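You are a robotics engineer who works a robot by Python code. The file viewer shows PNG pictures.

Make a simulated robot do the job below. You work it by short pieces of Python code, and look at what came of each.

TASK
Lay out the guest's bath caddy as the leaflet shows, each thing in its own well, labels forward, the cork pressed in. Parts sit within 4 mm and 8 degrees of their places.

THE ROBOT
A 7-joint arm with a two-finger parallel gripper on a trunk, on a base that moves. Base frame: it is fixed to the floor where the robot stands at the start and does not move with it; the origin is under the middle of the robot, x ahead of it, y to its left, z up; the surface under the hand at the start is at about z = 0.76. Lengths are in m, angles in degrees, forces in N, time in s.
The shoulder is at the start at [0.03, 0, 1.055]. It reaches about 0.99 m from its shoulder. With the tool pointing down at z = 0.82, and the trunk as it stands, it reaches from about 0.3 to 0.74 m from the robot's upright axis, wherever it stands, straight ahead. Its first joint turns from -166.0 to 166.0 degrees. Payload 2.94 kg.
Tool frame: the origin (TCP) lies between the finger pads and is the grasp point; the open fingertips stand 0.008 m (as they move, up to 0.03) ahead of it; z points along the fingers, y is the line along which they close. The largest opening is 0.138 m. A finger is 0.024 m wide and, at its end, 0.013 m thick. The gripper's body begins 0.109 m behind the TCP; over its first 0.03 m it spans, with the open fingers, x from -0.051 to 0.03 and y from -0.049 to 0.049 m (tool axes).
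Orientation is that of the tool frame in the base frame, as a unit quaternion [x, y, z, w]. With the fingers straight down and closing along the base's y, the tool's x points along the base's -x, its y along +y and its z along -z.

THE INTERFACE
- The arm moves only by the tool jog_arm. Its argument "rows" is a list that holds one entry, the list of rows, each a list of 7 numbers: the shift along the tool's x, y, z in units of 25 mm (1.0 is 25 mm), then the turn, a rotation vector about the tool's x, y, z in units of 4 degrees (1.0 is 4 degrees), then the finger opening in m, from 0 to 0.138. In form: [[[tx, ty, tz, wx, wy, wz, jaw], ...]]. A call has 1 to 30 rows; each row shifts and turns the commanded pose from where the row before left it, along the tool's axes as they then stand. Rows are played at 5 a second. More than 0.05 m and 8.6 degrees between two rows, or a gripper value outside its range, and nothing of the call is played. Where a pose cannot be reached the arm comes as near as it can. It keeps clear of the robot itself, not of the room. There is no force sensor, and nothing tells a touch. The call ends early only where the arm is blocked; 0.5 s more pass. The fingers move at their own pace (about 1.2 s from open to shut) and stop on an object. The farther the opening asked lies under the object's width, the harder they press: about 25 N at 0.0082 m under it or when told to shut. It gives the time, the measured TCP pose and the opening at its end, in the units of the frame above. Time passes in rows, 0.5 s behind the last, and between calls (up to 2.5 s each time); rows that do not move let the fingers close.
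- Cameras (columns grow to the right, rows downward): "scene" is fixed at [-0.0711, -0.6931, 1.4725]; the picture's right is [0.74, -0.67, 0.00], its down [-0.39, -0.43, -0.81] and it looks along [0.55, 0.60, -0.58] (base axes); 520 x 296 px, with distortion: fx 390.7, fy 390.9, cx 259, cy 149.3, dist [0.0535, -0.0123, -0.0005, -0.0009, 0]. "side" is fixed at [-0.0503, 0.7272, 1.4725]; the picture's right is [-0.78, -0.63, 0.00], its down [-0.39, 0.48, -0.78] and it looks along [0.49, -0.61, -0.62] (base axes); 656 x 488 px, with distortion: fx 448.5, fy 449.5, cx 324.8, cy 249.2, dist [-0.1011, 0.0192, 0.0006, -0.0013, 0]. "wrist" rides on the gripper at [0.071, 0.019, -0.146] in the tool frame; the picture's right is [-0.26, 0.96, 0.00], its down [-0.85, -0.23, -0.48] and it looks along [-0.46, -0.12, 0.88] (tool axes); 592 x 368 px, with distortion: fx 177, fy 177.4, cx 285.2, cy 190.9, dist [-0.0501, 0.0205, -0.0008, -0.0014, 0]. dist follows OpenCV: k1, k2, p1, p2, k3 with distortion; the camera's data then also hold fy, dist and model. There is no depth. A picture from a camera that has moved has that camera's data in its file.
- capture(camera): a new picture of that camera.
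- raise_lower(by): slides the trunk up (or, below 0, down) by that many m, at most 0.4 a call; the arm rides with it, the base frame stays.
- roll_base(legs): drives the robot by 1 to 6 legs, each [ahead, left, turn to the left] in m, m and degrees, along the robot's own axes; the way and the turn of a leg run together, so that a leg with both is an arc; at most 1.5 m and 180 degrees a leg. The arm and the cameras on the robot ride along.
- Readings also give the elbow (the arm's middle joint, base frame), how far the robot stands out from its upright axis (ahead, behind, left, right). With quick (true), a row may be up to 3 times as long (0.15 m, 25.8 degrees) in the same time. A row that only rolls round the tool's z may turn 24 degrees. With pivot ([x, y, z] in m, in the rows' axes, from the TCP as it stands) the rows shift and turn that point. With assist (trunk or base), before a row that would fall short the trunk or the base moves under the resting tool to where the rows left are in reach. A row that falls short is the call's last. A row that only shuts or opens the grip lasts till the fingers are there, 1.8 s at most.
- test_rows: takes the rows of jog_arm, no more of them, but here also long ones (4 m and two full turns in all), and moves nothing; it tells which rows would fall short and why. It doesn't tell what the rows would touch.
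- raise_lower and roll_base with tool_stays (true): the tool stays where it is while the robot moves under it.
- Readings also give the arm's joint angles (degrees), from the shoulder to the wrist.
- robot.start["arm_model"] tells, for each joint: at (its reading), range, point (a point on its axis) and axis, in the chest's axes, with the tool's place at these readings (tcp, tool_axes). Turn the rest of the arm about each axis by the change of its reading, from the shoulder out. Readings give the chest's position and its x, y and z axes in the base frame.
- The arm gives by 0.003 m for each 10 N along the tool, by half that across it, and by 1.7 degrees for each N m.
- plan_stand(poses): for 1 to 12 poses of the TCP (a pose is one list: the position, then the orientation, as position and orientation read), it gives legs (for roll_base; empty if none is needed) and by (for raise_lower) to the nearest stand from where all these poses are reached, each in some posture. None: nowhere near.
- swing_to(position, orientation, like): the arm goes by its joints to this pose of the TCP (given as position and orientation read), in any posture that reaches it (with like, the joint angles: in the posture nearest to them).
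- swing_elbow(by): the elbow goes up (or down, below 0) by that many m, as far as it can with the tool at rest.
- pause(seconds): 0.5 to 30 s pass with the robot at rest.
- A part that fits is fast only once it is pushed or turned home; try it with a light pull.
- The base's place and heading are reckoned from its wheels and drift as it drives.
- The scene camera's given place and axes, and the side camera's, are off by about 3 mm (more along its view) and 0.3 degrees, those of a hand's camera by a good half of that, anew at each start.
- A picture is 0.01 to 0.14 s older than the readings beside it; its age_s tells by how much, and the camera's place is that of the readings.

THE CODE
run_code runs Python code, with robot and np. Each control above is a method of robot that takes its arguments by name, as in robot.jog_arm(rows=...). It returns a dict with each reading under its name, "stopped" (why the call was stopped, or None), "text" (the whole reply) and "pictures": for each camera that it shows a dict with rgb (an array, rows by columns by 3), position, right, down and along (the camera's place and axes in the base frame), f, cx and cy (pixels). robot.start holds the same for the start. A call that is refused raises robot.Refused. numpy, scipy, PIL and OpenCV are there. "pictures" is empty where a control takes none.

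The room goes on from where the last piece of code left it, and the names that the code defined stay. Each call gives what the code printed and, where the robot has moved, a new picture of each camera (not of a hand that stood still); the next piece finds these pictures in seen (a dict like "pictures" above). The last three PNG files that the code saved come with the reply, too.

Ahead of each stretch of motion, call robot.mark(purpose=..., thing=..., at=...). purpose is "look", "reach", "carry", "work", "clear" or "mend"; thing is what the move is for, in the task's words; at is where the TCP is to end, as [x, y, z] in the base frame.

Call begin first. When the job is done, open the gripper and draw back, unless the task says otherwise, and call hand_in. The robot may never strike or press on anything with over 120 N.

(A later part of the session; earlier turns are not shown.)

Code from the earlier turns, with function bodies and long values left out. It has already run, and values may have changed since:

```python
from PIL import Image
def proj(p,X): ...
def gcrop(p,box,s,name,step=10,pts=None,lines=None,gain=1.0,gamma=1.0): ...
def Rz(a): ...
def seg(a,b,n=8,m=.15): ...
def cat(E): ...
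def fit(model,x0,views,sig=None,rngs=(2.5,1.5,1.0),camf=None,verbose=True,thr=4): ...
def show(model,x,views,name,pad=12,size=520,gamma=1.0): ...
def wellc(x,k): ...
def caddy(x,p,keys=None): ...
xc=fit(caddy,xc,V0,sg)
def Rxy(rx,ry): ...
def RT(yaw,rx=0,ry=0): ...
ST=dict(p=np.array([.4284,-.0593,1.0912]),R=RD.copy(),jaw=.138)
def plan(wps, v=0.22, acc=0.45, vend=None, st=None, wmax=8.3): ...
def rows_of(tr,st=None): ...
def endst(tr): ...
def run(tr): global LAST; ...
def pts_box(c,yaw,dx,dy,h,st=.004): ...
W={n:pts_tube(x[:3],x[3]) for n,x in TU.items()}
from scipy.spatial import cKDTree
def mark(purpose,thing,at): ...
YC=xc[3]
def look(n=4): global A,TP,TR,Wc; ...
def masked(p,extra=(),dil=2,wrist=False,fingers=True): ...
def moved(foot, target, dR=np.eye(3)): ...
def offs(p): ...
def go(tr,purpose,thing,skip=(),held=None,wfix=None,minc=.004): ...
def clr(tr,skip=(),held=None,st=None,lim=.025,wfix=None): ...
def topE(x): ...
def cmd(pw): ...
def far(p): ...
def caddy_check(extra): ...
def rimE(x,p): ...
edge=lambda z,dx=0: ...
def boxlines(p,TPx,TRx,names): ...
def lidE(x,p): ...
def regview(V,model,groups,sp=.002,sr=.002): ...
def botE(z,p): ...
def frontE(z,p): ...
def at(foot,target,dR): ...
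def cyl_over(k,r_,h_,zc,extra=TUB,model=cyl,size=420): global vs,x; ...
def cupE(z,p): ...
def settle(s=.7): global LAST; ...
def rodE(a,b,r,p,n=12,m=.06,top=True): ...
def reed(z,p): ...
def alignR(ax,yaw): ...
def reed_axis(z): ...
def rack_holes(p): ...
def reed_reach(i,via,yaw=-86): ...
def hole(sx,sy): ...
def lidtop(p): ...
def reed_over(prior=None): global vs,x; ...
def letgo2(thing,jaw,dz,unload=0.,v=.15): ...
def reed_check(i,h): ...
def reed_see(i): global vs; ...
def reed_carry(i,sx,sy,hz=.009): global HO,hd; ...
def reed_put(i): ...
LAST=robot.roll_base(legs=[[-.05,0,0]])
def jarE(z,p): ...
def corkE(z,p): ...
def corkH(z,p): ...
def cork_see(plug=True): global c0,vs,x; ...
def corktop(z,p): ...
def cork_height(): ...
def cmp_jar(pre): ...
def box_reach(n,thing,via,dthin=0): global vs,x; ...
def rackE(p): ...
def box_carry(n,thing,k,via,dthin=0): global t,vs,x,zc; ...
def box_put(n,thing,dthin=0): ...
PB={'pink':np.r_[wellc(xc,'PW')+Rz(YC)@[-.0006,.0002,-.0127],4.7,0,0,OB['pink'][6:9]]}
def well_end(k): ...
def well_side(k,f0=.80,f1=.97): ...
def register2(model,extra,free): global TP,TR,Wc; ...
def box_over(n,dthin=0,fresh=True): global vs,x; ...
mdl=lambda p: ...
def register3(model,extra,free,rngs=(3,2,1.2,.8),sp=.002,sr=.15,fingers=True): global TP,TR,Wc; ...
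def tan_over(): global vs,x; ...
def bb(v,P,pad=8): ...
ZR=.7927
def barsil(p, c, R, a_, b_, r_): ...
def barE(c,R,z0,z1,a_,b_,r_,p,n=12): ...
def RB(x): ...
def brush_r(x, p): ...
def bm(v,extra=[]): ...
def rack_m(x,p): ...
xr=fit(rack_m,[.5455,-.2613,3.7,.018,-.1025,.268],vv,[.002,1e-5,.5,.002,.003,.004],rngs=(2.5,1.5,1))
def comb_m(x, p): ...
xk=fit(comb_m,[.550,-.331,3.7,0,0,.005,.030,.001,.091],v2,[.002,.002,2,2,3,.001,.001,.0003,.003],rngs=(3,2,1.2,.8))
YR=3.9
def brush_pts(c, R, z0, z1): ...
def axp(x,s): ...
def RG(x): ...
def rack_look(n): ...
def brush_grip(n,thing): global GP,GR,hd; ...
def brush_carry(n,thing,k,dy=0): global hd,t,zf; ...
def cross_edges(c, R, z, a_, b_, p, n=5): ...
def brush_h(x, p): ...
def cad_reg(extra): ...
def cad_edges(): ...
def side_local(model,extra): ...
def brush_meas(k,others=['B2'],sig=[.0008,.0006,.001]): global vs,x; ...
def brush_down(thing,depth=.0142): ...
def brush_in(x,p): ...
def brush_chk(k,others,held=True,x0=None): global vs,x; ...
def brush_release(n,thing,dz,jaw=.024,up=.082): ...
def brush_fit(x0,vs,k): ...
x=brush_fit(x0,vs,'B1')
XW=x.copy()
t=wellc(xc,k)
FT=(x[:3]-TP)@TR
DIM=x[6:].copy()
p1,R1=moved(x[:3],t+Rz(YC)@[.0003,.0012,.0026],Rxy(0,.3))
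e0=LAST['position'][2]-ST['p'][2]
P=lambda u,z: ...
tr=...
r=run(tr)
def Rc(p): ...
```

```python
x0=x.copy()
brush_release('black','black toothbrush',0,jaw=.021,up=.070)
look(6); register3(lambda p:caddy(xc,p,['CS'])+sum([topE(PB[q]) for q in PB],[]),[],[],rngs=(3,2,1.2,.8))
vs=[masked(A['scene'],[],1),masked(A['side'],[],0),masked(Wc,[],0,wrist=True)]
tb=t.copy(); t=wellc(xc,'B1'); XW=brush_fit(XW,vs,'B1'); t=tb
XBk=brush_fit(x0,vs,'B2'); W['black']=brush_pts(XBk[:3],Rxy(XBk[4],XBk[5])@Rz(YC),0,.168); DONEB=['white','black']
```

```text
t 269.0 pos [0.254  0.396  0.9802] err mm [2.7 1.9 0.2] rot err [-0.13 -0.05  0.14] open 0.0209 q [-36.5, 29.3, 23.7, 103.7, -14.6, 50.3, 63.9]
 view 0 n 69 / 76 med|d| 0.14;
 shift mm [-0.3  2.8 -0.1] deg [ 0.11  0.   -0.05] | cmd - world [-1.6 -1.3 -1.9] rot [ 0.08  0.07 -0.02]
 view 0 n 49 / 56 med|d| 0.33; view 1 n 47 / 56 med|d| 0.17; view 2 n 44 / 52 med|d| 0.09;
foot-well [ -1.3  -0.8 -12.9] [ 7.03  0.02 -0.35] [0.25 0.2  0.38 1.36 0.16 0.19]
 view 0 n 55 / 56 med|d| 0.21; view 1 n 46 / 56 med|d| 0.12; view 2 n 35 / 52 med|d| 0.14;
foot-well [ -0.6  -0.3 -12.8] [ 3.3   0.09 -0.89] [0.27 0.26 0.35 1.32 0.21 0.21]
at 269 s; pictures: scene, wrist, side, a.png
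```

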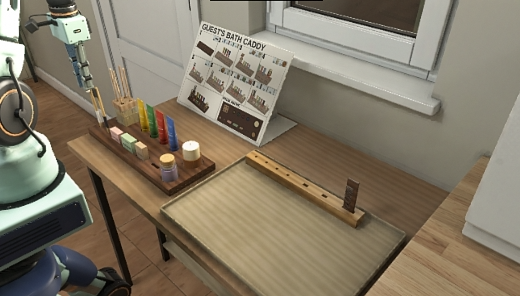

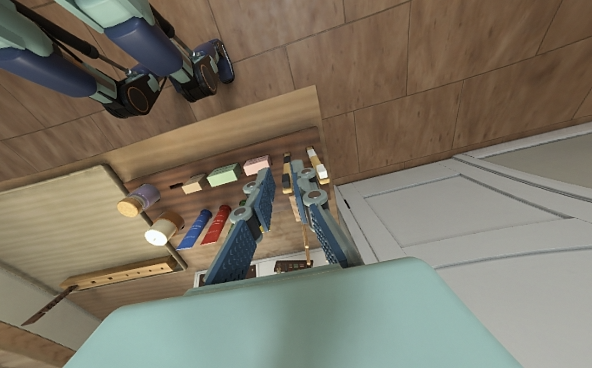

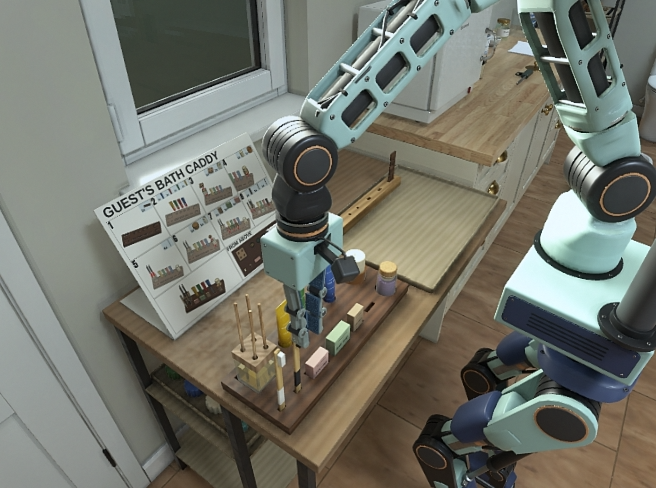

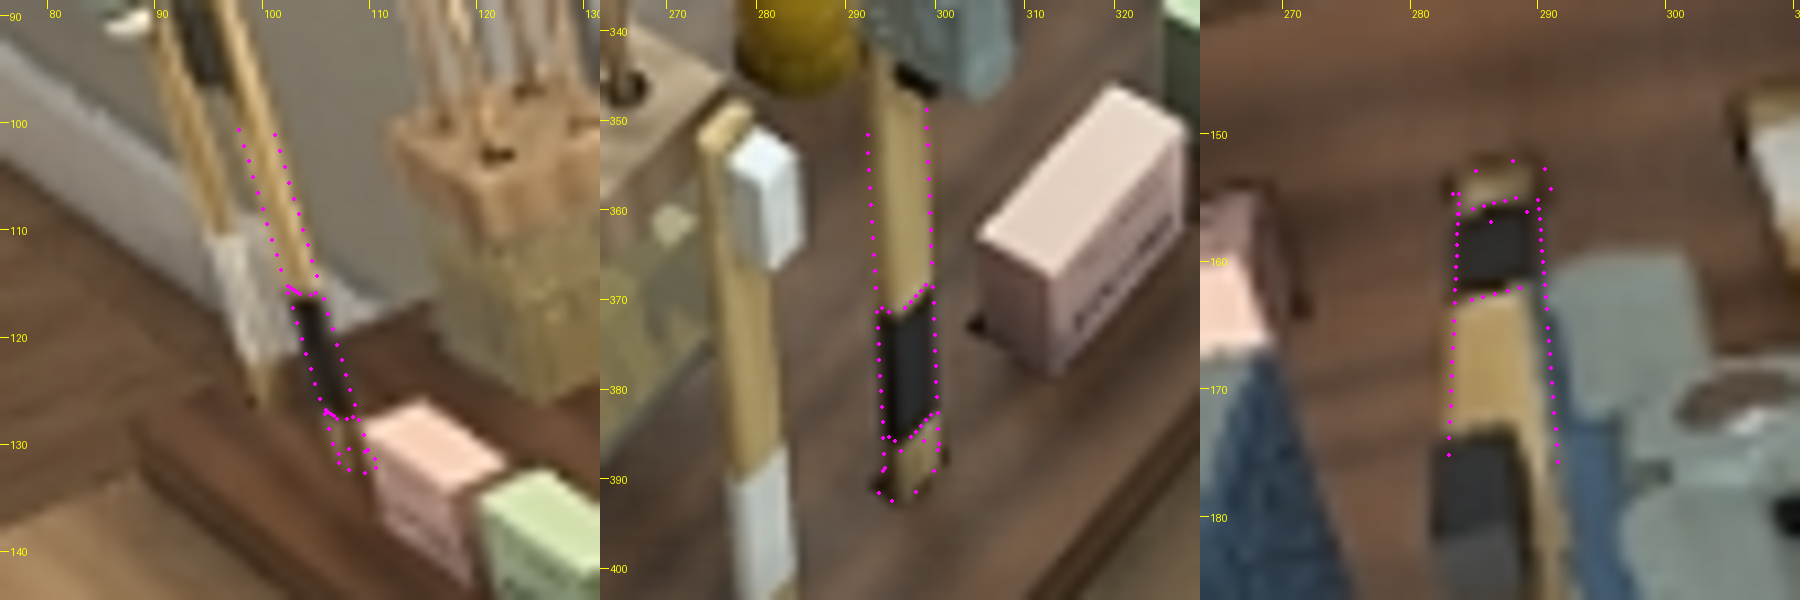

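```python
ctop=np.array([xk[0],xk[1],ZR+xk[8]]); g=ctop+[0,0,-.002]; YK=3.3
h=g+[0,0,.044]; h=h+offs(h)+[-.001,-.001,0]
tr=plan([dict(p=[.27,.28,.985],r=.08),dict(p=h+[-.02,.05,.035],R=RT(YK-90),jaw=.026,r=.06),dict(p=h)],v=.235)
go(tr,'reach','comb')
look(6); mdl=lambda p:rack_m(xr,p)+comb_m(xk,p)
register3(mdl,[],[],rngs=(3.5,2,1.2,.8)); print(((g-TP)@Rz(YR)*1e3).round(1))
gcrop(Wc,(220,90,350,230),7,'a.png',pts=proj(Wc,cat(mdl(Wc))[0]),gamma=.8)
u=proj(A['scene'],ctop[None])[0]; gcrop(A['scene'],(u[0]-30,u[1]-30,u[0]+30,u[1]+50),9,'b.png',pts=proj(A['scene'],cat(comb_m(xk,A['scene']))[0]),gamma=.8)
```

```text
clear: black 16 tip@0, comb 16 tip@19 | rows 20
t 273.5 pos [ 0.5539 -0.3295  0.9264] err mm [ 2.9 -0.5  1.9] rot err [-0.18  0.48  0.02] open 0.0262 q [26.6, 59.4, -7.4, 54.7, 6.6, 66.5, 53.8]
 view 0 n 77 / 124 med|d| 0.14;
 shift mm [ 0.9  0.8 -2.4] deg [-0.02  0.07  0.09] | cmd - world [-2.3  2.3 -1. ] rot [ 0.26 -0.54 -0.16]
[ -2.5   0.2 -43.1]
at 273 s; pictures: scene, wrist, side, a.png, b.png
```

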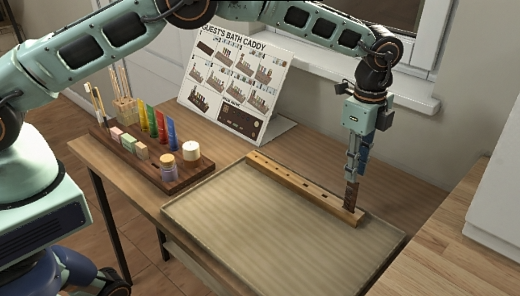

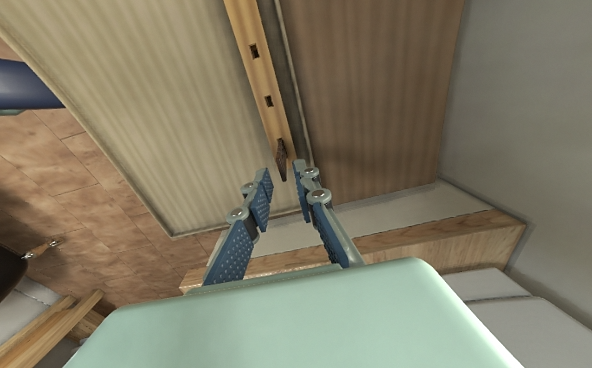

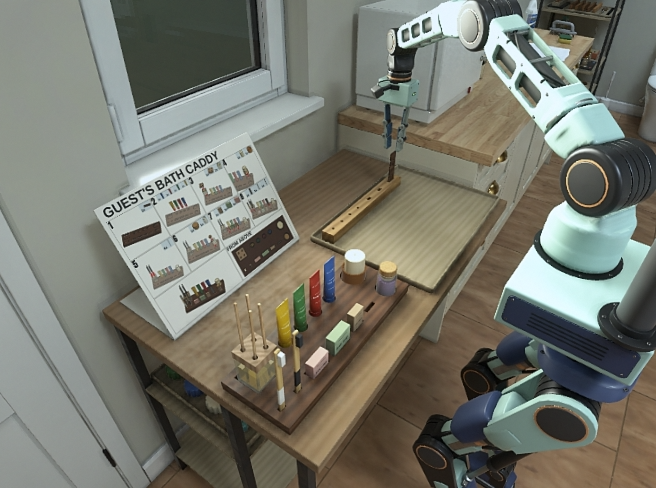

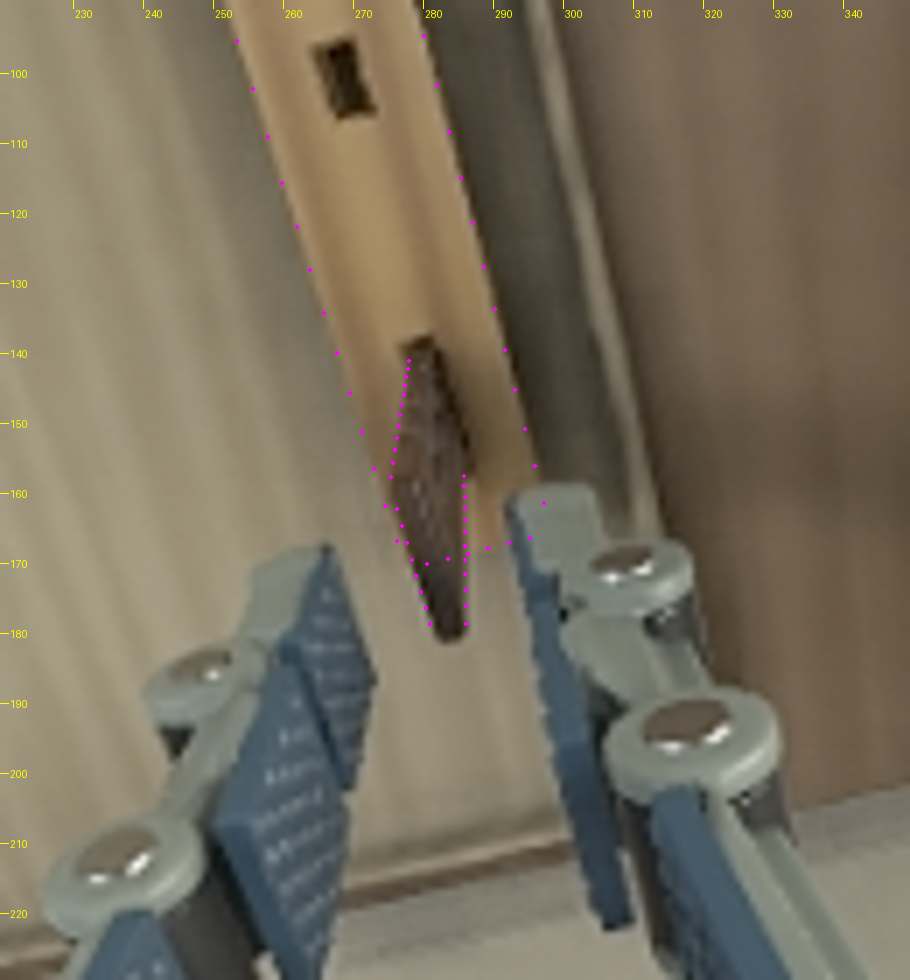

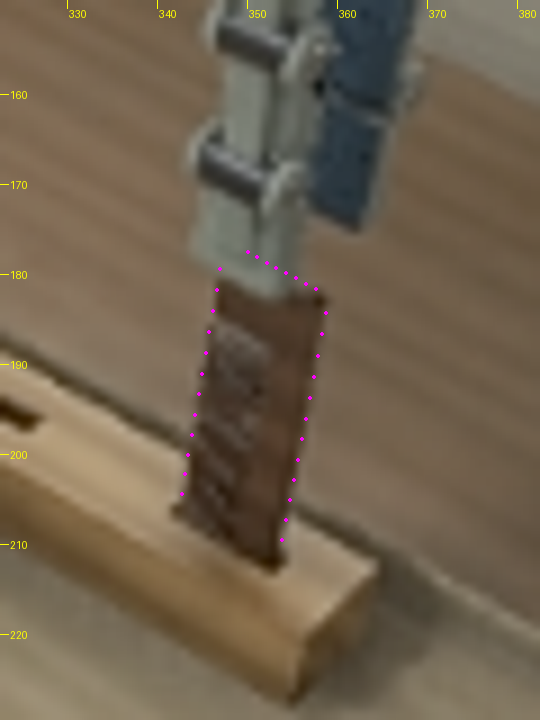

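```python
err=np.array(LAST['position'])-ST['p']; gp=cmd(g)+err*[.6,.5,.3]
tr=plan([dict(p=gp+[0,0,.025],r=.01),dict(p=gp,jaw=.016)],v=.11)
clr(tr,skip=['comb']); mark('reach','comb',gp); run(tr)
look(6); register3(mdl,[],[],rngs=(3.5,2,1.2,.8)); print(((g-TP)@Rz(YR)*1e3).round(1))
gcrop(Wc,(240,110,330,230),8,'a.png',pts=proj(Wc,cat(mdl(Wc))[0]),gamma=.8)
```

```text
clear:  | rows 3
t 274.9 pos [ 0.5504 -0.3279  0.8832] err mm [0.2 1.3 1.2] rot err [-0.18  0.48  0.02] open 0.0155 q [26.7, 62.5, -7.3, 55.8, 6.9, 62.2, 53.6]
 view 0 n 49 / 124 med|d| 0.07;
 shift mm [ 1.1  0.4 -1.5] deg [0.01 0.05 0.11] | cmd - world [-1.2  2.4 -1.5] rot [ 0.29 -0.44 -0.13]
[-0.7  0.4 -1.1]
at 275 s; pictures: scene, wrist, side, a.png
```

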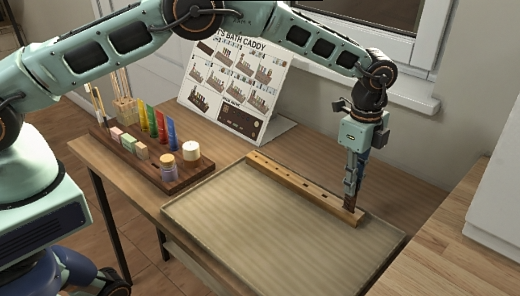

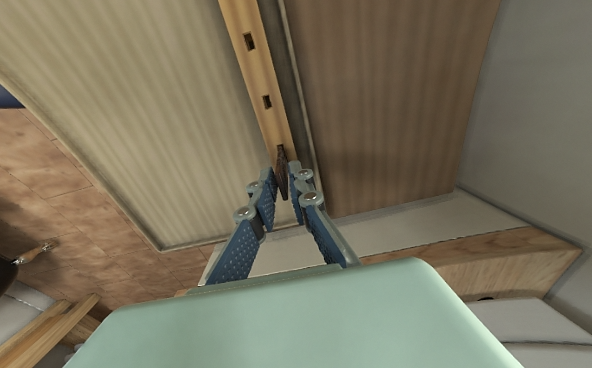

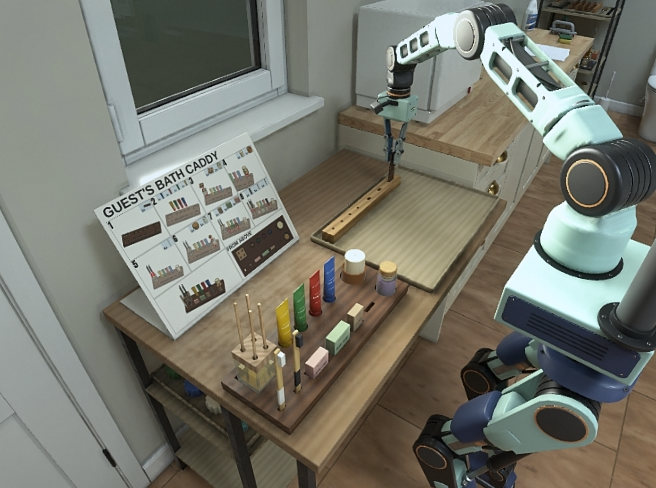

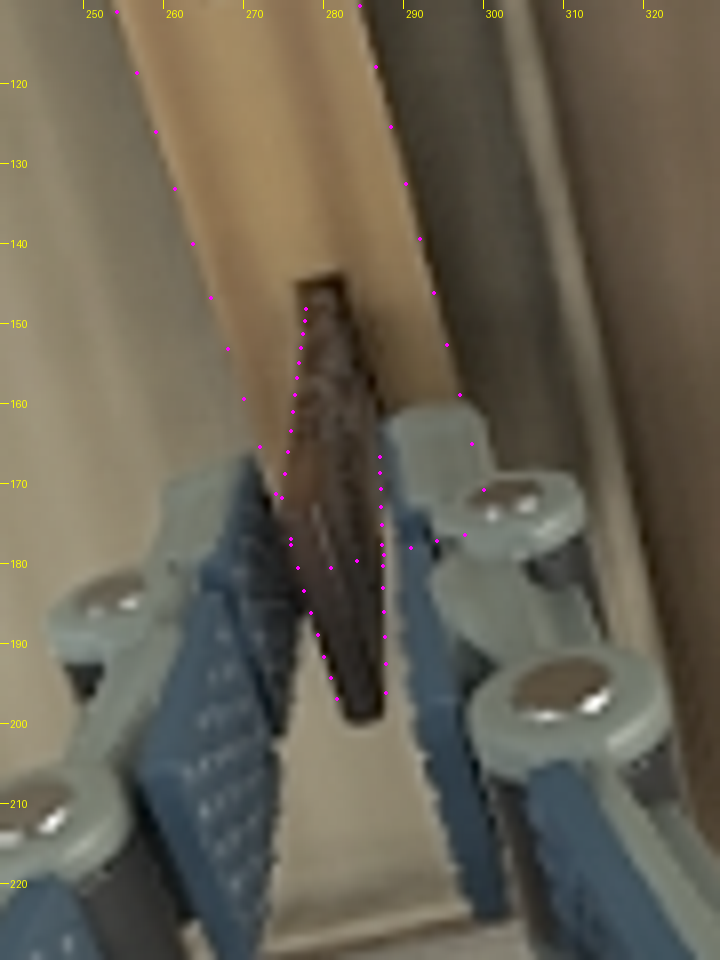

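```python
mark('reach','comb',ST['p']); r=run([(ST['p'],ST['R'],0.)])
assert .002<r['opening']<.0075
hd=cKDTree((W['comb']-TP)@TR); zf=TP[2]-.7658
p=ST['p']; t=wellc(xc,'CS'); hov=t+[.001,.0022,.009+zf]
tr=plan([dict(p=p+[0,0,.045],R=ST['R'],r=.012,v=.09),dict(p=p+[-.05,.05,.085],r=.05),dict(p=[.325,.03,1.005],r=.08),dict(p=hov+[0,-.004,.080],R=RT(YC-90),r=.04),dict(p=hov)],v=.235)
go(tr,'carry','comb',skip=['comb','rack/held'],held=hd,wfix=.006,minc=.008)
look(6)
register3(lambda p:sum([topE(PB[q]) for q in PB],[]),[],[],fingers=False,rngs=(3.5,2,1.2,.8))
gcrop(Wc,(245,100,320,200),10,'a.png',pts=proj(Wc,cat(caddy(xc,Wc,['CS'])+topE(PB['tan']))[0]),gamma=.7)
ims=[]
for c in ['scene','side']:
    u=proj(A[c],t[None])[0]; ims.append(gcrop(A[c],(u[0]-25,u[1]-45,u[0]+25,u[1]+12),12,None,pts=proj(A[c],cat(caddy(xc,A[c],['CS']))[0]),gamma=.7))
im=Image.new('RGB',(1200,684)); im.paste(ims[0],(0,0)); im.paste(ims[1],(600,0)); im.save('b.png')
```

```text
t 275.4 pos [ 0.5504 -0.3279  0.8831] err mm [0.2 1.3 1.1] rot err [-0.18  0.48  0.02] open 0.0056 q [26.7, 62.5, -7.3, 55.9, 6.9, 62.2, 53.6]
clear: caddy/held 12 @17 | rows 18
t 279.5 pos [0.2997 0.1485 0.908 ] err mm [ 0.4 -0.1 -3.6] rot err [-0.1   0.4  -0.17] open 0.0056 q [-21.3, 21.4, 3.8, 131.3, -3.2, 27.8, 114.1]
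 view 0 n 40 / 60 med|d| 0.15;
 shift mm [0.7 1.  0.5] deg [ 0.07 -0.    0.06] | cmd - world [-0.3  2.1  1.1] rot [ 0.16 -0.41  0.12]
at 279 s; pictures: scene, wrist, side, a.png, b.png
```

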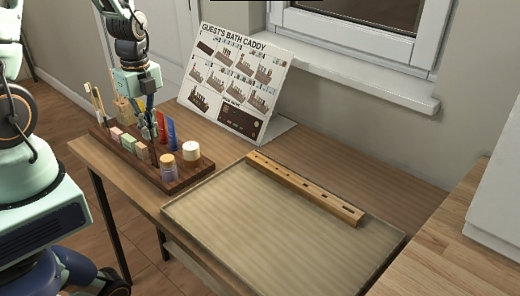

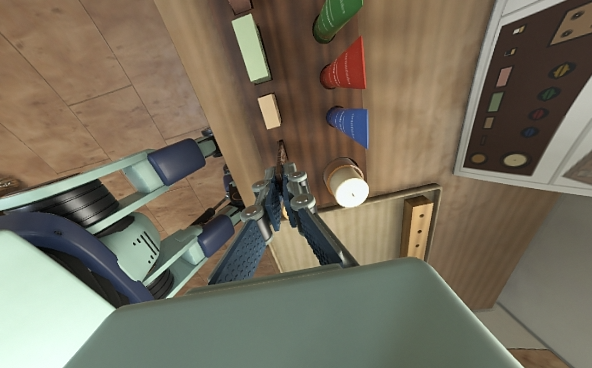

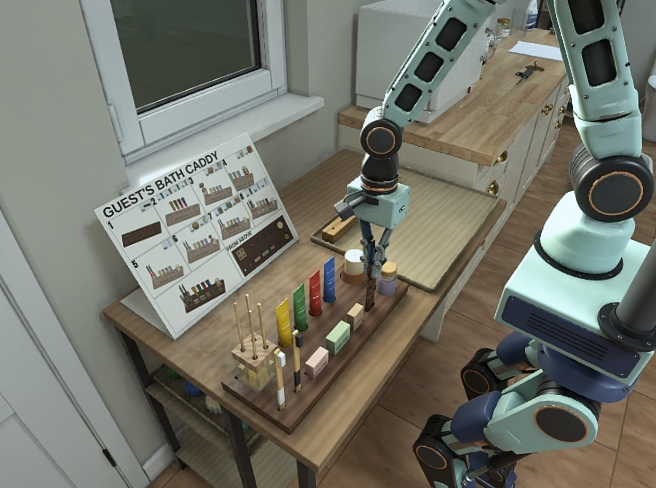

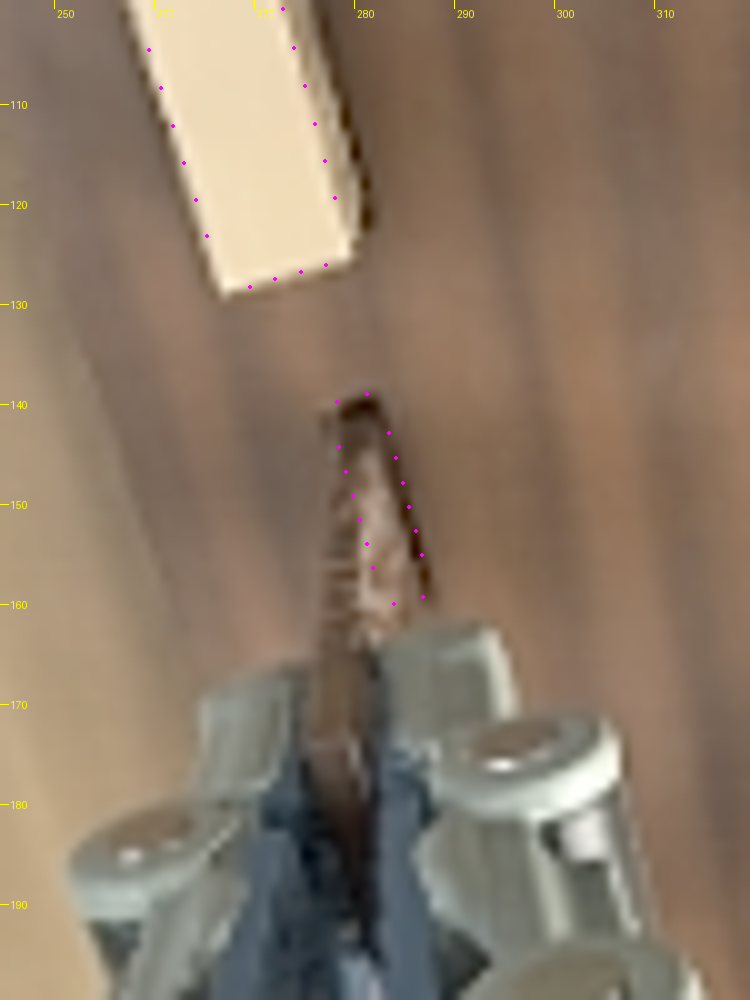

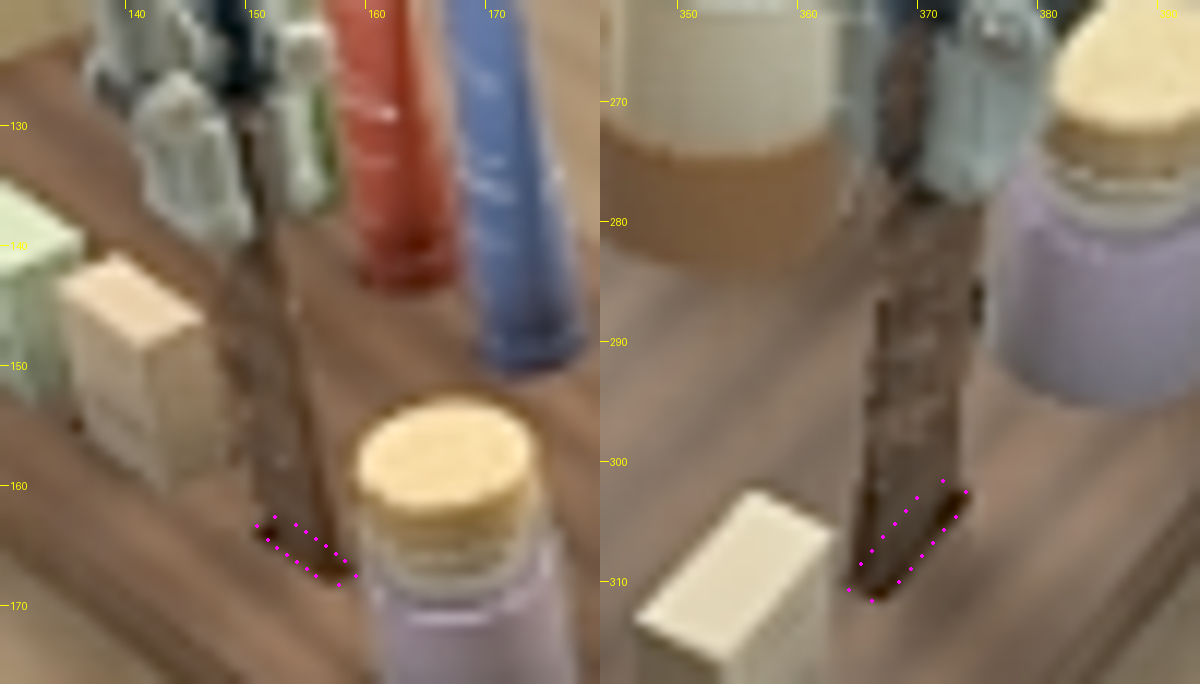

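```python
def comb_h(x,p): # foot xyz, yaw, rx, ry, thick, width
    c=np.array(x[:3]); R=Rxy(x[4],x[5])@Rz(x[3]); a_,b_=x[6]/2,x[7]/2
    d=R.T@(np.asarray(p['position'])-c); sx,sy=np.sign(d[0]),np.sign(d[1])
    return barE(c,R,.006,.080,a_,b_,.001,p,14)+[seg(c+R@[sx*a_,-b_,.0003],c+R@[sx*a_,b_,.0003],8,.15),seg(c+R@[-a_,sy*b_,.0003],c+R@[a_,sy*b_,.0003],3,.3)]
def comb_meas(sig=(.001,.0015,.001)):
    global x,vs
    look(14); register3(lambda p:sum([topE(PB[q]) for q in PB],[])+caddy(xc,p,['B1','B2'])*0,[],well_end('CS'),fingers=False,rngs=(3.5,2,1.2,.8))
    vs=[masked(A['scene'],[],0),masked(A['side'],[],0),masked(Wc,[],0,wrist=True)]
    c0=TP+TR@FT
    x=fit(comb_h,[*c0,YC,0,0,.0055,.0295],vs,[*sig,.5,.7,.3,.0001,.0003],rngs=(1.2,1,.7),thr=2.5)
    print('foot-well',((x[:3]-t)@Rz(YC)*1e3).round(1),x[3:6].round(2),(x[6:]*1e3).round(1),'expected',((c0-t)@Rz(YC)*1e3).round(1),(fit.sd[:3]*1e3).round(2))
    ims=[]
    for v,s in zip(vs,[(14,26,6),(14,26,6),(14,14,18)]):
        u=proj(v,t[None])[0]; b_=(u[0]-s[0],u[1]-s[1],u[0]+s[0],u[1]+s[2])
        ims.append([gcrop(v,b_,16,None,pts=proj(v,cat(comb_h(x,v))[0]),gamma=.65,gain=1.2),gcrop(v,b_,16,None,gamma=.65,gain=1.2)])
    im=Image.new('RGB',(1350,1024))
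    for i in range(3):
        for j in range(2): im.paste(ims[i][j],(450*i,512*j))
    im.save('a.png')
FT=np.array([.0004,0,zf]); comb_meas()
```

```text
view 0 n 52 / 72 med|d| 0.12;
 shift mm [ 0.7  0.9 -0. ] deg [0.16 0.   0.06] | cmd - world [-0.2  2.1  1.6] rot [ 0.07 -0.42  0.13]
 view 0 n 26 / 39 med|d| 0.43; view 1 n 31 / 39 med|d| 0.27; view 2 n 26 / 39 med|d| 0.26;
foot-well [0.1 0.4 6.7] [3.36 0.32 0.45] [ 5.4 29.2] expected [0.3 0.3 7.4] [0.15 0.28 0.59]
at 279 s; pictures: a.png
```

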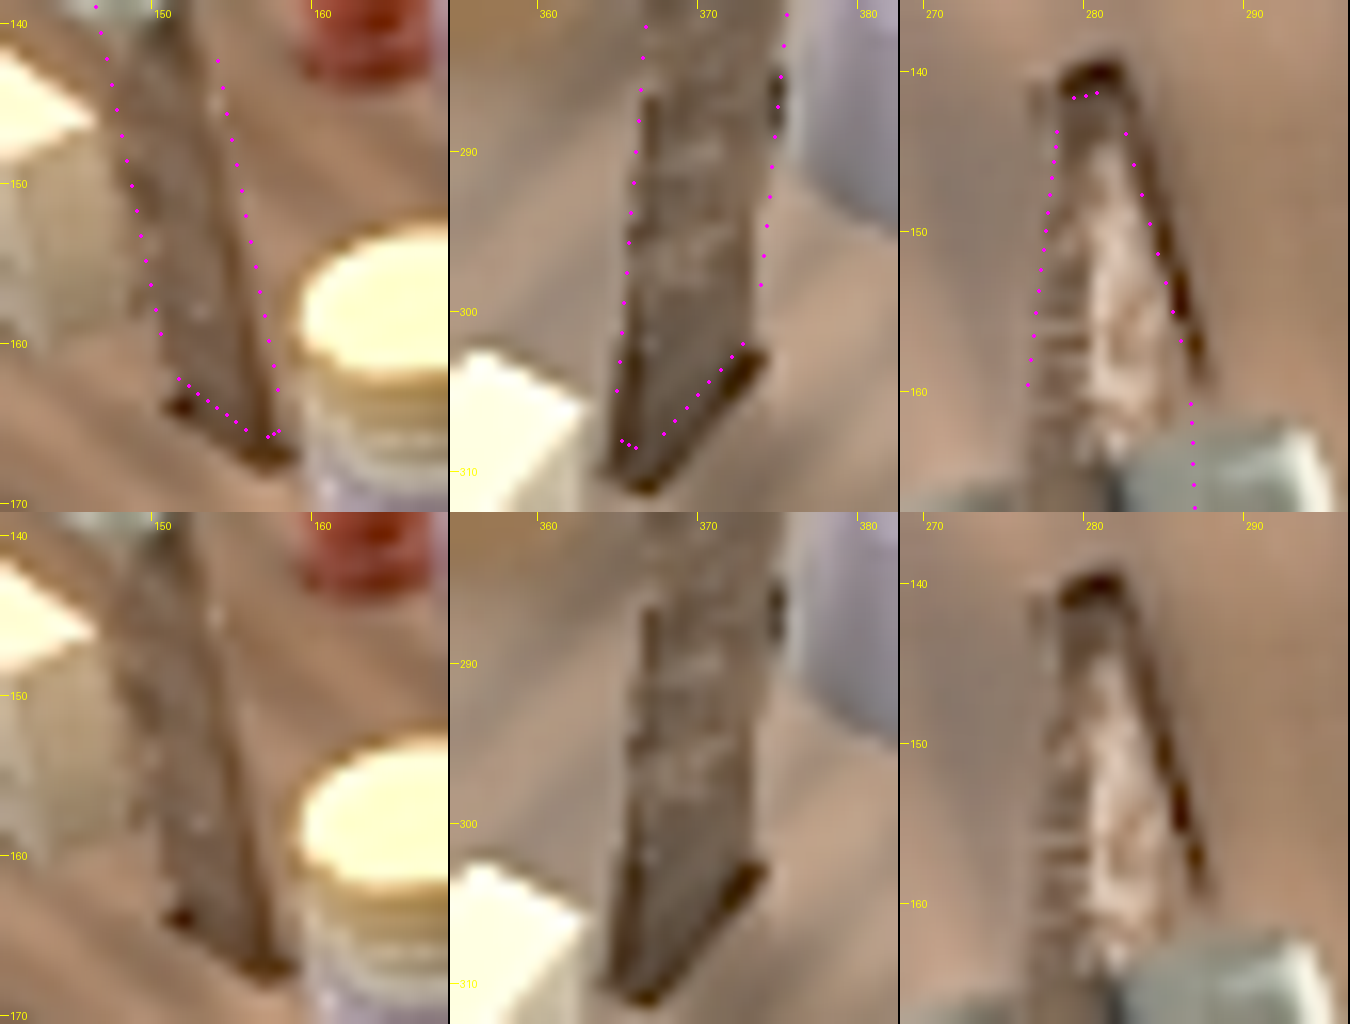

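```python
FT=(FT+(x[:3]-TP)@TR)/2
p1,R1=moved(x[:3],t+Rz(YC)@[0,0,.0022],Rz(.3)); mark('carry','comb',p1-[0,0,.017]); run(plan([dict(p=p1,R=R1)],v=.025,acc=.2))
comb_meas((.0006,.0008,.0008))
```

```text
t 280.3 pos [0.3007 0.1478 0.9049] err mm [ 1.5 -0.4 -2.2] rot err [-0.34  0.31  0.01] open 0.0056 q [-21.3, 21.8, 3.8, 131.4, -3.4, 27.2, 113.7]
 view 0 n 52 / 72 med|d| 0.16;
 shift mm [-0.5  1.7 -0.1] deg [0.24 0.02 0.06] | cmd - world [-0.1  2.1  0.7] rot [ 0.07 -0.35 -0.12]
 view 0 n 26 / 39 med|d| 0.52; view 1 n 31 / 39 med|d| 0.13; view 2 n 27 / 39 med|d| 0.17;
foot-well [0.2 0.  4.4] [3.69 0.57 0.26] [ 5.4 29.1] expected [0.1 0.  3.5] [0.14 0.29 0.49]
at 280 s; pictures: scene, wrist, side, a.png
```

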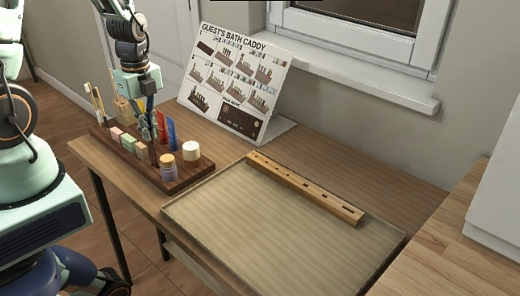

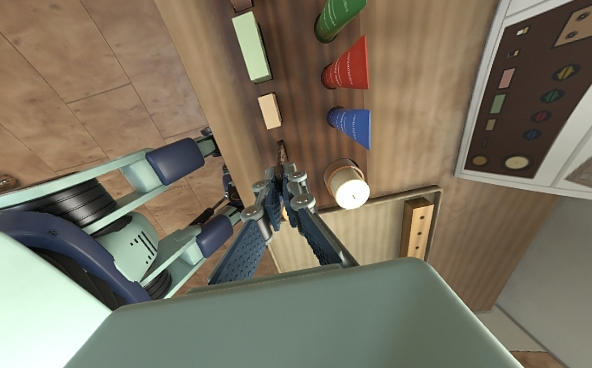

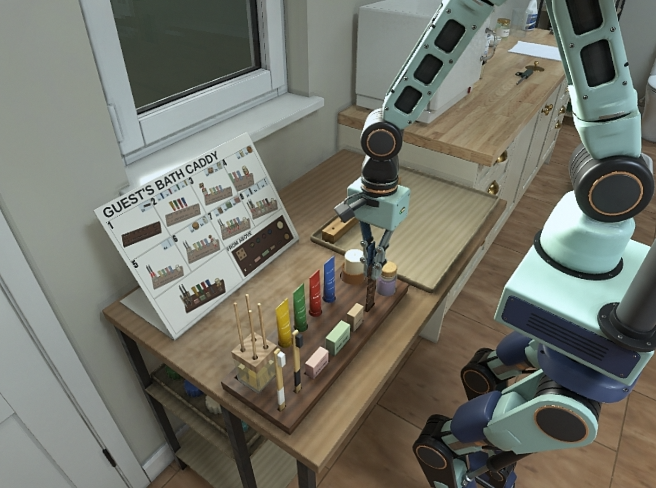

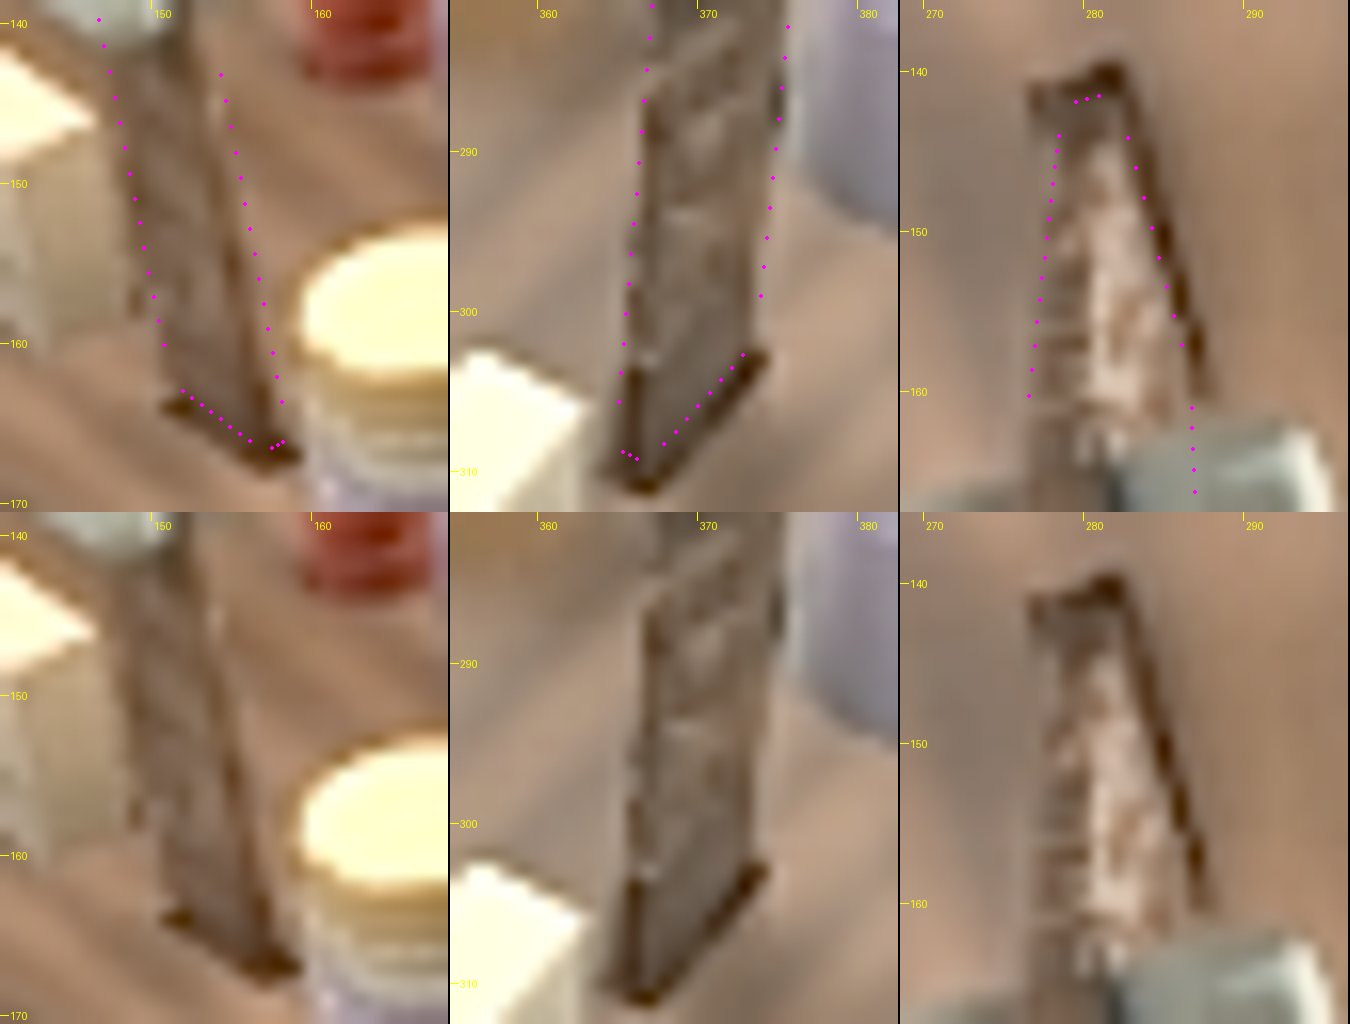

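```python
e0=LAST['position'][2]-ST['p'][2]; z0=LAST['position'][2]
p2=ST['p']+[.0001,0,-.0195]; mark('carry','comb',p2); r=run(plan([dict(p=p2)],v=.03,acc=.2))
print('z lag',round((r['position'][2]-ST['p'][2]-e0)*1e3,1),'went down',round((z0-r['position'][2])*1e3,1))
look(10); register3(lambda p:sum([topE(PB[q]) for q in PB],[]),[],well_end('CS'),fingers=False,rngs=(3.5,2,1.2,.8))
print('foot-well',((TP+TR@FT-t)@Rz(YC)*1e3).round(1))
ims=[]
for v,s in zip([A['scene'],A['side'],Wc],[(14,40,6),(14,40,6),(14,14,32)]):
    u=proj(v,t[None])[0]; ims.append(gcrop(v,(u[0]-s[0],u[1]-s[1],u[0]+s[0],u[1]+s[2]),16,None,gamma=.65,gain=1.2))
im=Image.new('RGB',(1350,736)); [im.paste(q,(450*i,0)) for i,q in enumerate(ims)]; im.save('a.png')
```

```text
t 281.2 pos [0.3014 0.149  0.8901] err mm [2.1 0.8 2.5] rot err [-0.25  0.23  0.01] open 0.0056 q [-21.9, 24.4, 3.3, 131.4, -3.7, 24.7, 114.1]
z lag 4.7 went down 14.8
 view 0 n 52 / 72 med|d| 0.20;
 shift mm [-0.   0.8 -0.2] deg [0.12 0.01 0.07] | cmd - world [-0.6  1.6 -4. ] rot [ 0.21 -0.29 -0.12]
foot-well [  0.8   0.1 -11.3]
at 281 s; pictures: scene, wrist, side, a.png
```

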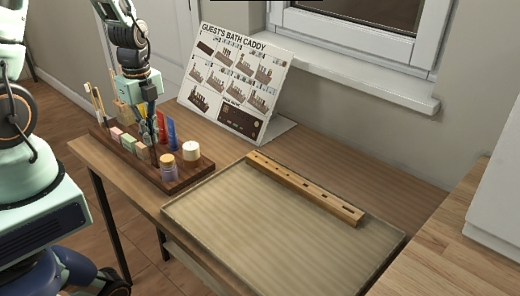

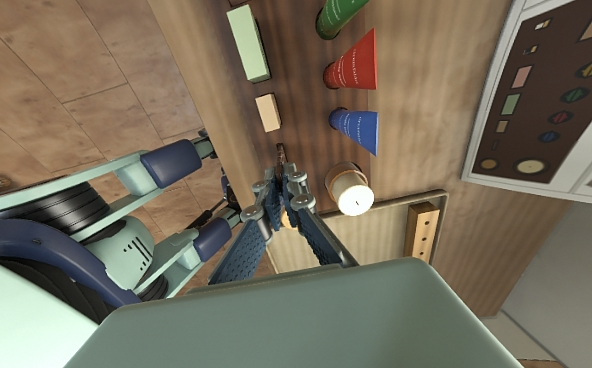

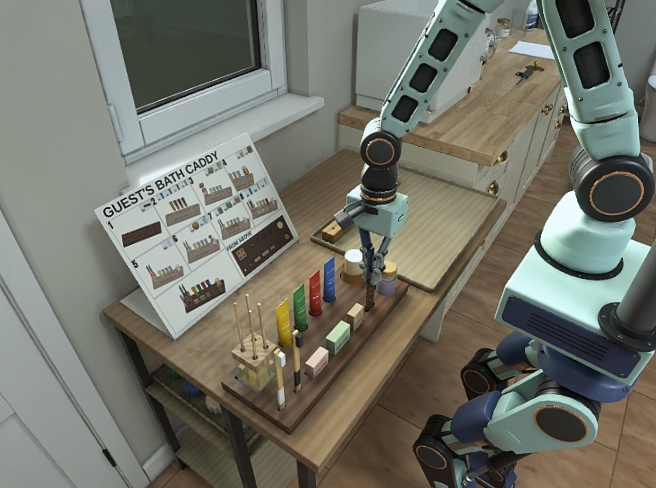

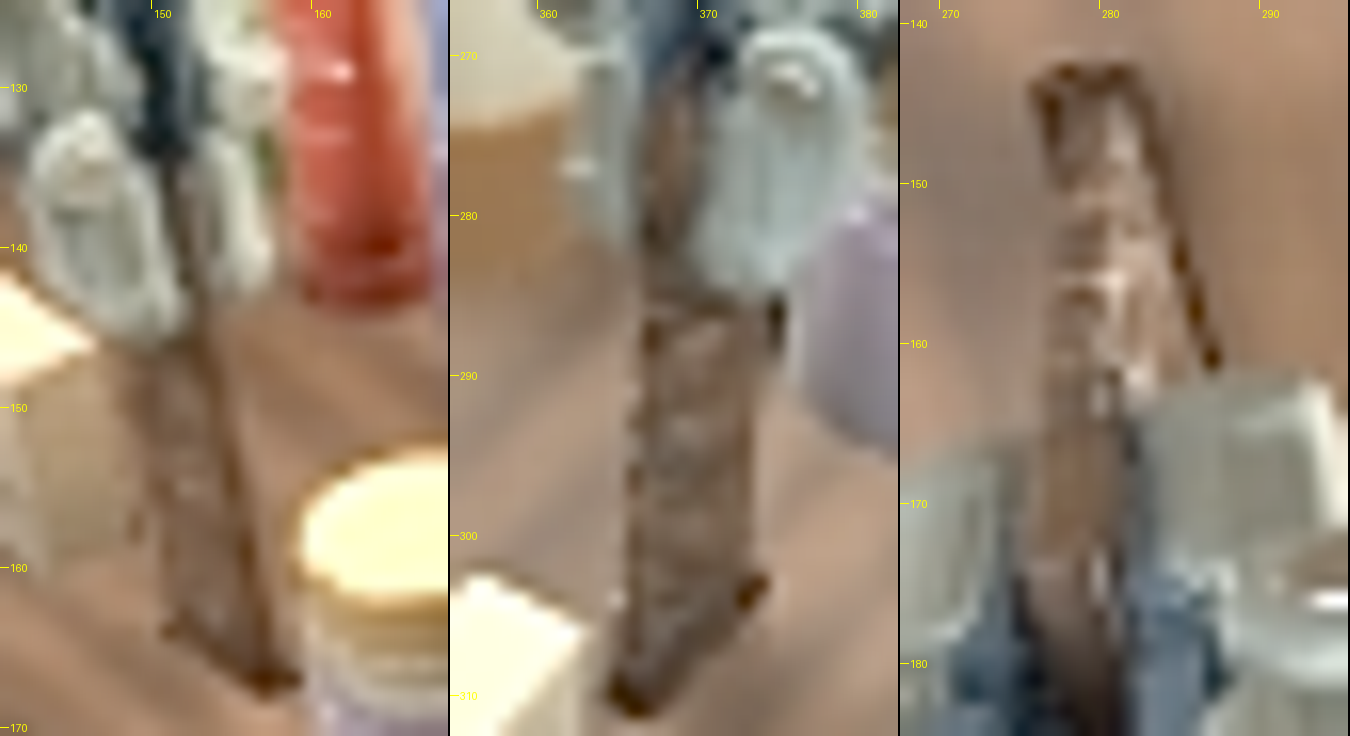

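```python
p=ST['p']-[0.0003,0,.001]; t0=[(p,ST['R'],ST['jaw']),(p,ST['R'],.026)]
t1=plan([dict(p=p+[0,0,.055],jaw=.026,r=.02,v=.12),dict(p=p+[.01,-.02,.15],jaw=.06)],st=endst(t0),v=.2)
W['comb']=pts_box(t-[0,0,.0125],YC,.0055,.030,.1187)
print(clr(t1,st=endst(t0)),robot.test_rows(rows=[rows_of(t0+t1)])['text'])
mark('clear','comb',t1[-1][0]); run(t0+t1)
look(14); register3(lambda p:sum([topE(PB[q]) for q in PB],[]),[],[],fingers=False,rngs=(3.5,2,1.2,.8))
vs=[masked(A['scene'],[],0),masked(A['side'],[],0),masked(Wc,[],0,wrist=True)]
def comb_in(x,p):
    c=np.array(x[:3]); R=Rxy(x[4],x[5])@Rz(x[3]); a_,b_=x[6]/2,x[7]/2; H=.1187
    d=R.T@(np.asarray(p['position'])-c); sx,sy=-np.sign(d[0]),-np.sign(d[1])
    return barE(c,R,.018,H-.003,a_,b_,.001,p,18)+[seg(c+R@[sx*(a_-.0003),-b_,H-.0003],c+R@[sx*(a_-.0003),b_,H-.0003],8,.15),seg(c+R@[-a_,sy*b_,H-.0003],c+R@[a_,sy*b_,H-.0003],3,.3)]
x=fit(comb_in,[*(t-[0,0,.0125]),YC,0,0,.0055,.0293],vs,[.001,.001,.002,1.5,1,2,.0001,.0002],rngs=(2.5,1.5,1,.7),thr=2.5)
print('comb foot-well',((x[:3]-t)@Rz(YC)*1e3).round(1),x[3:6].round(2)); XC=x.copy()
show(comb_in,x,vs,'a.png',size=560,pad=10)
```

```text
clear: comb 10 tip@0 | rows 7
0.009665002245156408 every row is in reach
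t 283.6 pos [0.3099 0.1291 1.0365] err mm [ 0.9  0.9 -0.1] rot err [0.16 0.17 0.01] open 0.0598 q [-18.4, 4.8, 2.7, 125.5, 0.0, 49.9, 107.0]
 view 0 n 46 / 60 med|d| 0.17;
 shift mm [-0.1  0.9  1.8] deg [ 0.1  0.  -0. ] | cmd - world [ 0.3  1.7 -3. ] rot [-0.23 -0.26 -0.09]
 view 0 n 41 / 47 med|d| 0.21; view 1 n 37 / 47 med|d| 0.22; view 2 n 26 / 47 med|d| 0.36;
comb foot-well [  0.8   1.  -12.6] [0.87 1.25 0.92]
at 284 s; pictures: scene, wrist, side, a.png
```

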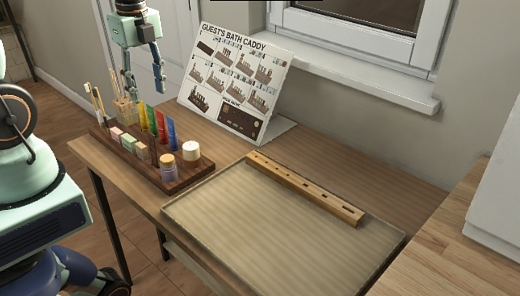

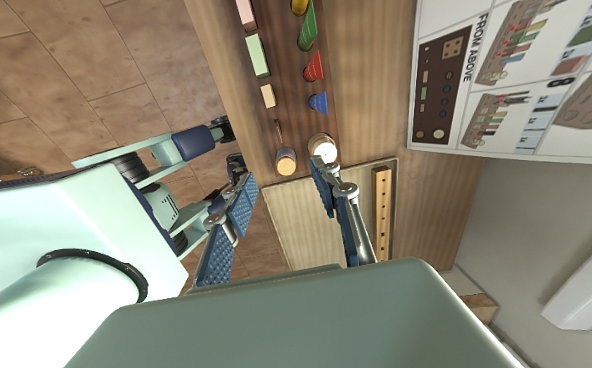

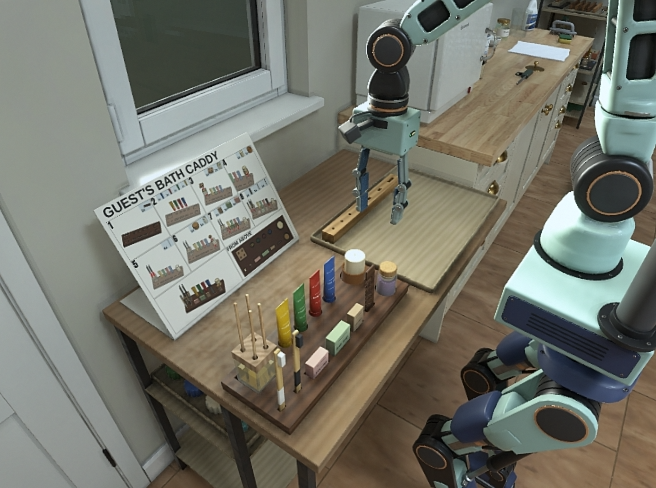

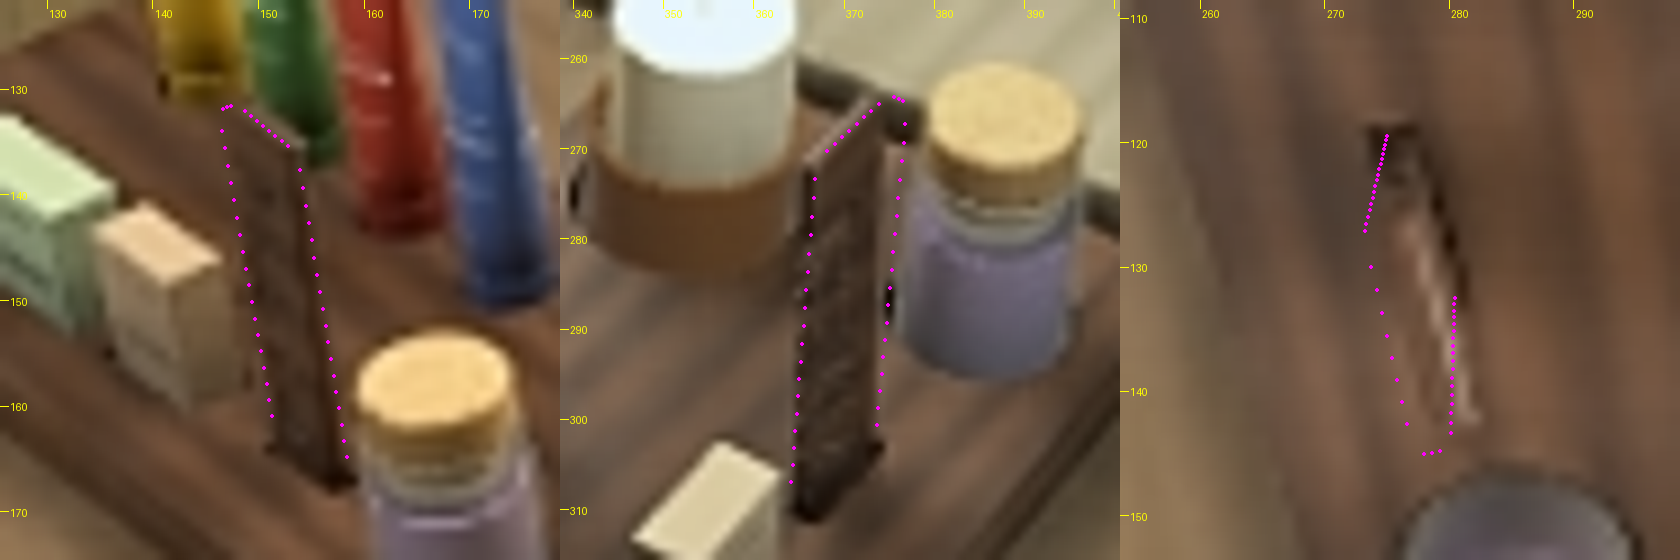

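```python
for ry in (2.,3.):
    x=fit(comb_in,[*(t+[.0006,0,-.0125]),YC,0,ry,.0055,.0293],vs,[.001,.001,.002,1.,.7,2,.0001,.0002],rngs=(1.5,1,.7),thr=2.5)
    print('comb foot-well',((x[:3]-t)@Rz(YC)*1e3).round(1),x[3:6].round(2))
XC=x.copy(); show(comb_in,x,vs,'a.png',size=560,pad=10)
gcrop(A['side'],(205,235,425,440),5.5,'b.png',gamma=.8,step=20)
gcrop(A['scene'],(70,55,225,205),7.5,'c.png',gamma=.8,step=20)
tb=t.copy(); v2=[vs[0],vs[1]]
for k,X0 in (('B1',XW),('B2',XBk)):
    tt=wellc(xc,k); z=fit(brush_in,[*X0[:6],*DIM],v2,[.001,.001,.003,2,1.5,3.,.0001,.0001,.0001,.0001],rngs=(1.5,1,.8)); print(k,((z[:3]-tt)@Rz(YC)*1e3).round(1),z[3:6].round(2))
```

```text
view 0 n 38 / 47 med|d| 0.22; view 1 n 45 / 47 med|d| 0.13; view 2 n 39 / 47 med|d| 0.23;
comb foot-well [-1.   2.9 -9.1] [4.79 0.26 3.  ]
 view 0 n 41 / 47 med|d| 0.25; view 1 n 45 / 47 med|d| 0.14; view 2 n 40 / 47 med|d| 0.25;
comb foot-well [-1.   2.8 -9.3] [4.68 0.32 3.05]
 view 0 n 51 / 56 med|d| 0.23; view 1 n 47 / 56 med|d| 0.17;
B1 [ -1.5  -0.3 -12.1] [ 7.92 -0.22 -0.58]
 view 0 n 56 / 56 med|d| 0.23; view 1 n 45 / 56 med|d| 0.13;
B2 [ -0.9   0.2 -12.4] [ 3.3   0.17 -0.76]
at 284 s; pictures: a.png, b.png, c.png
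```

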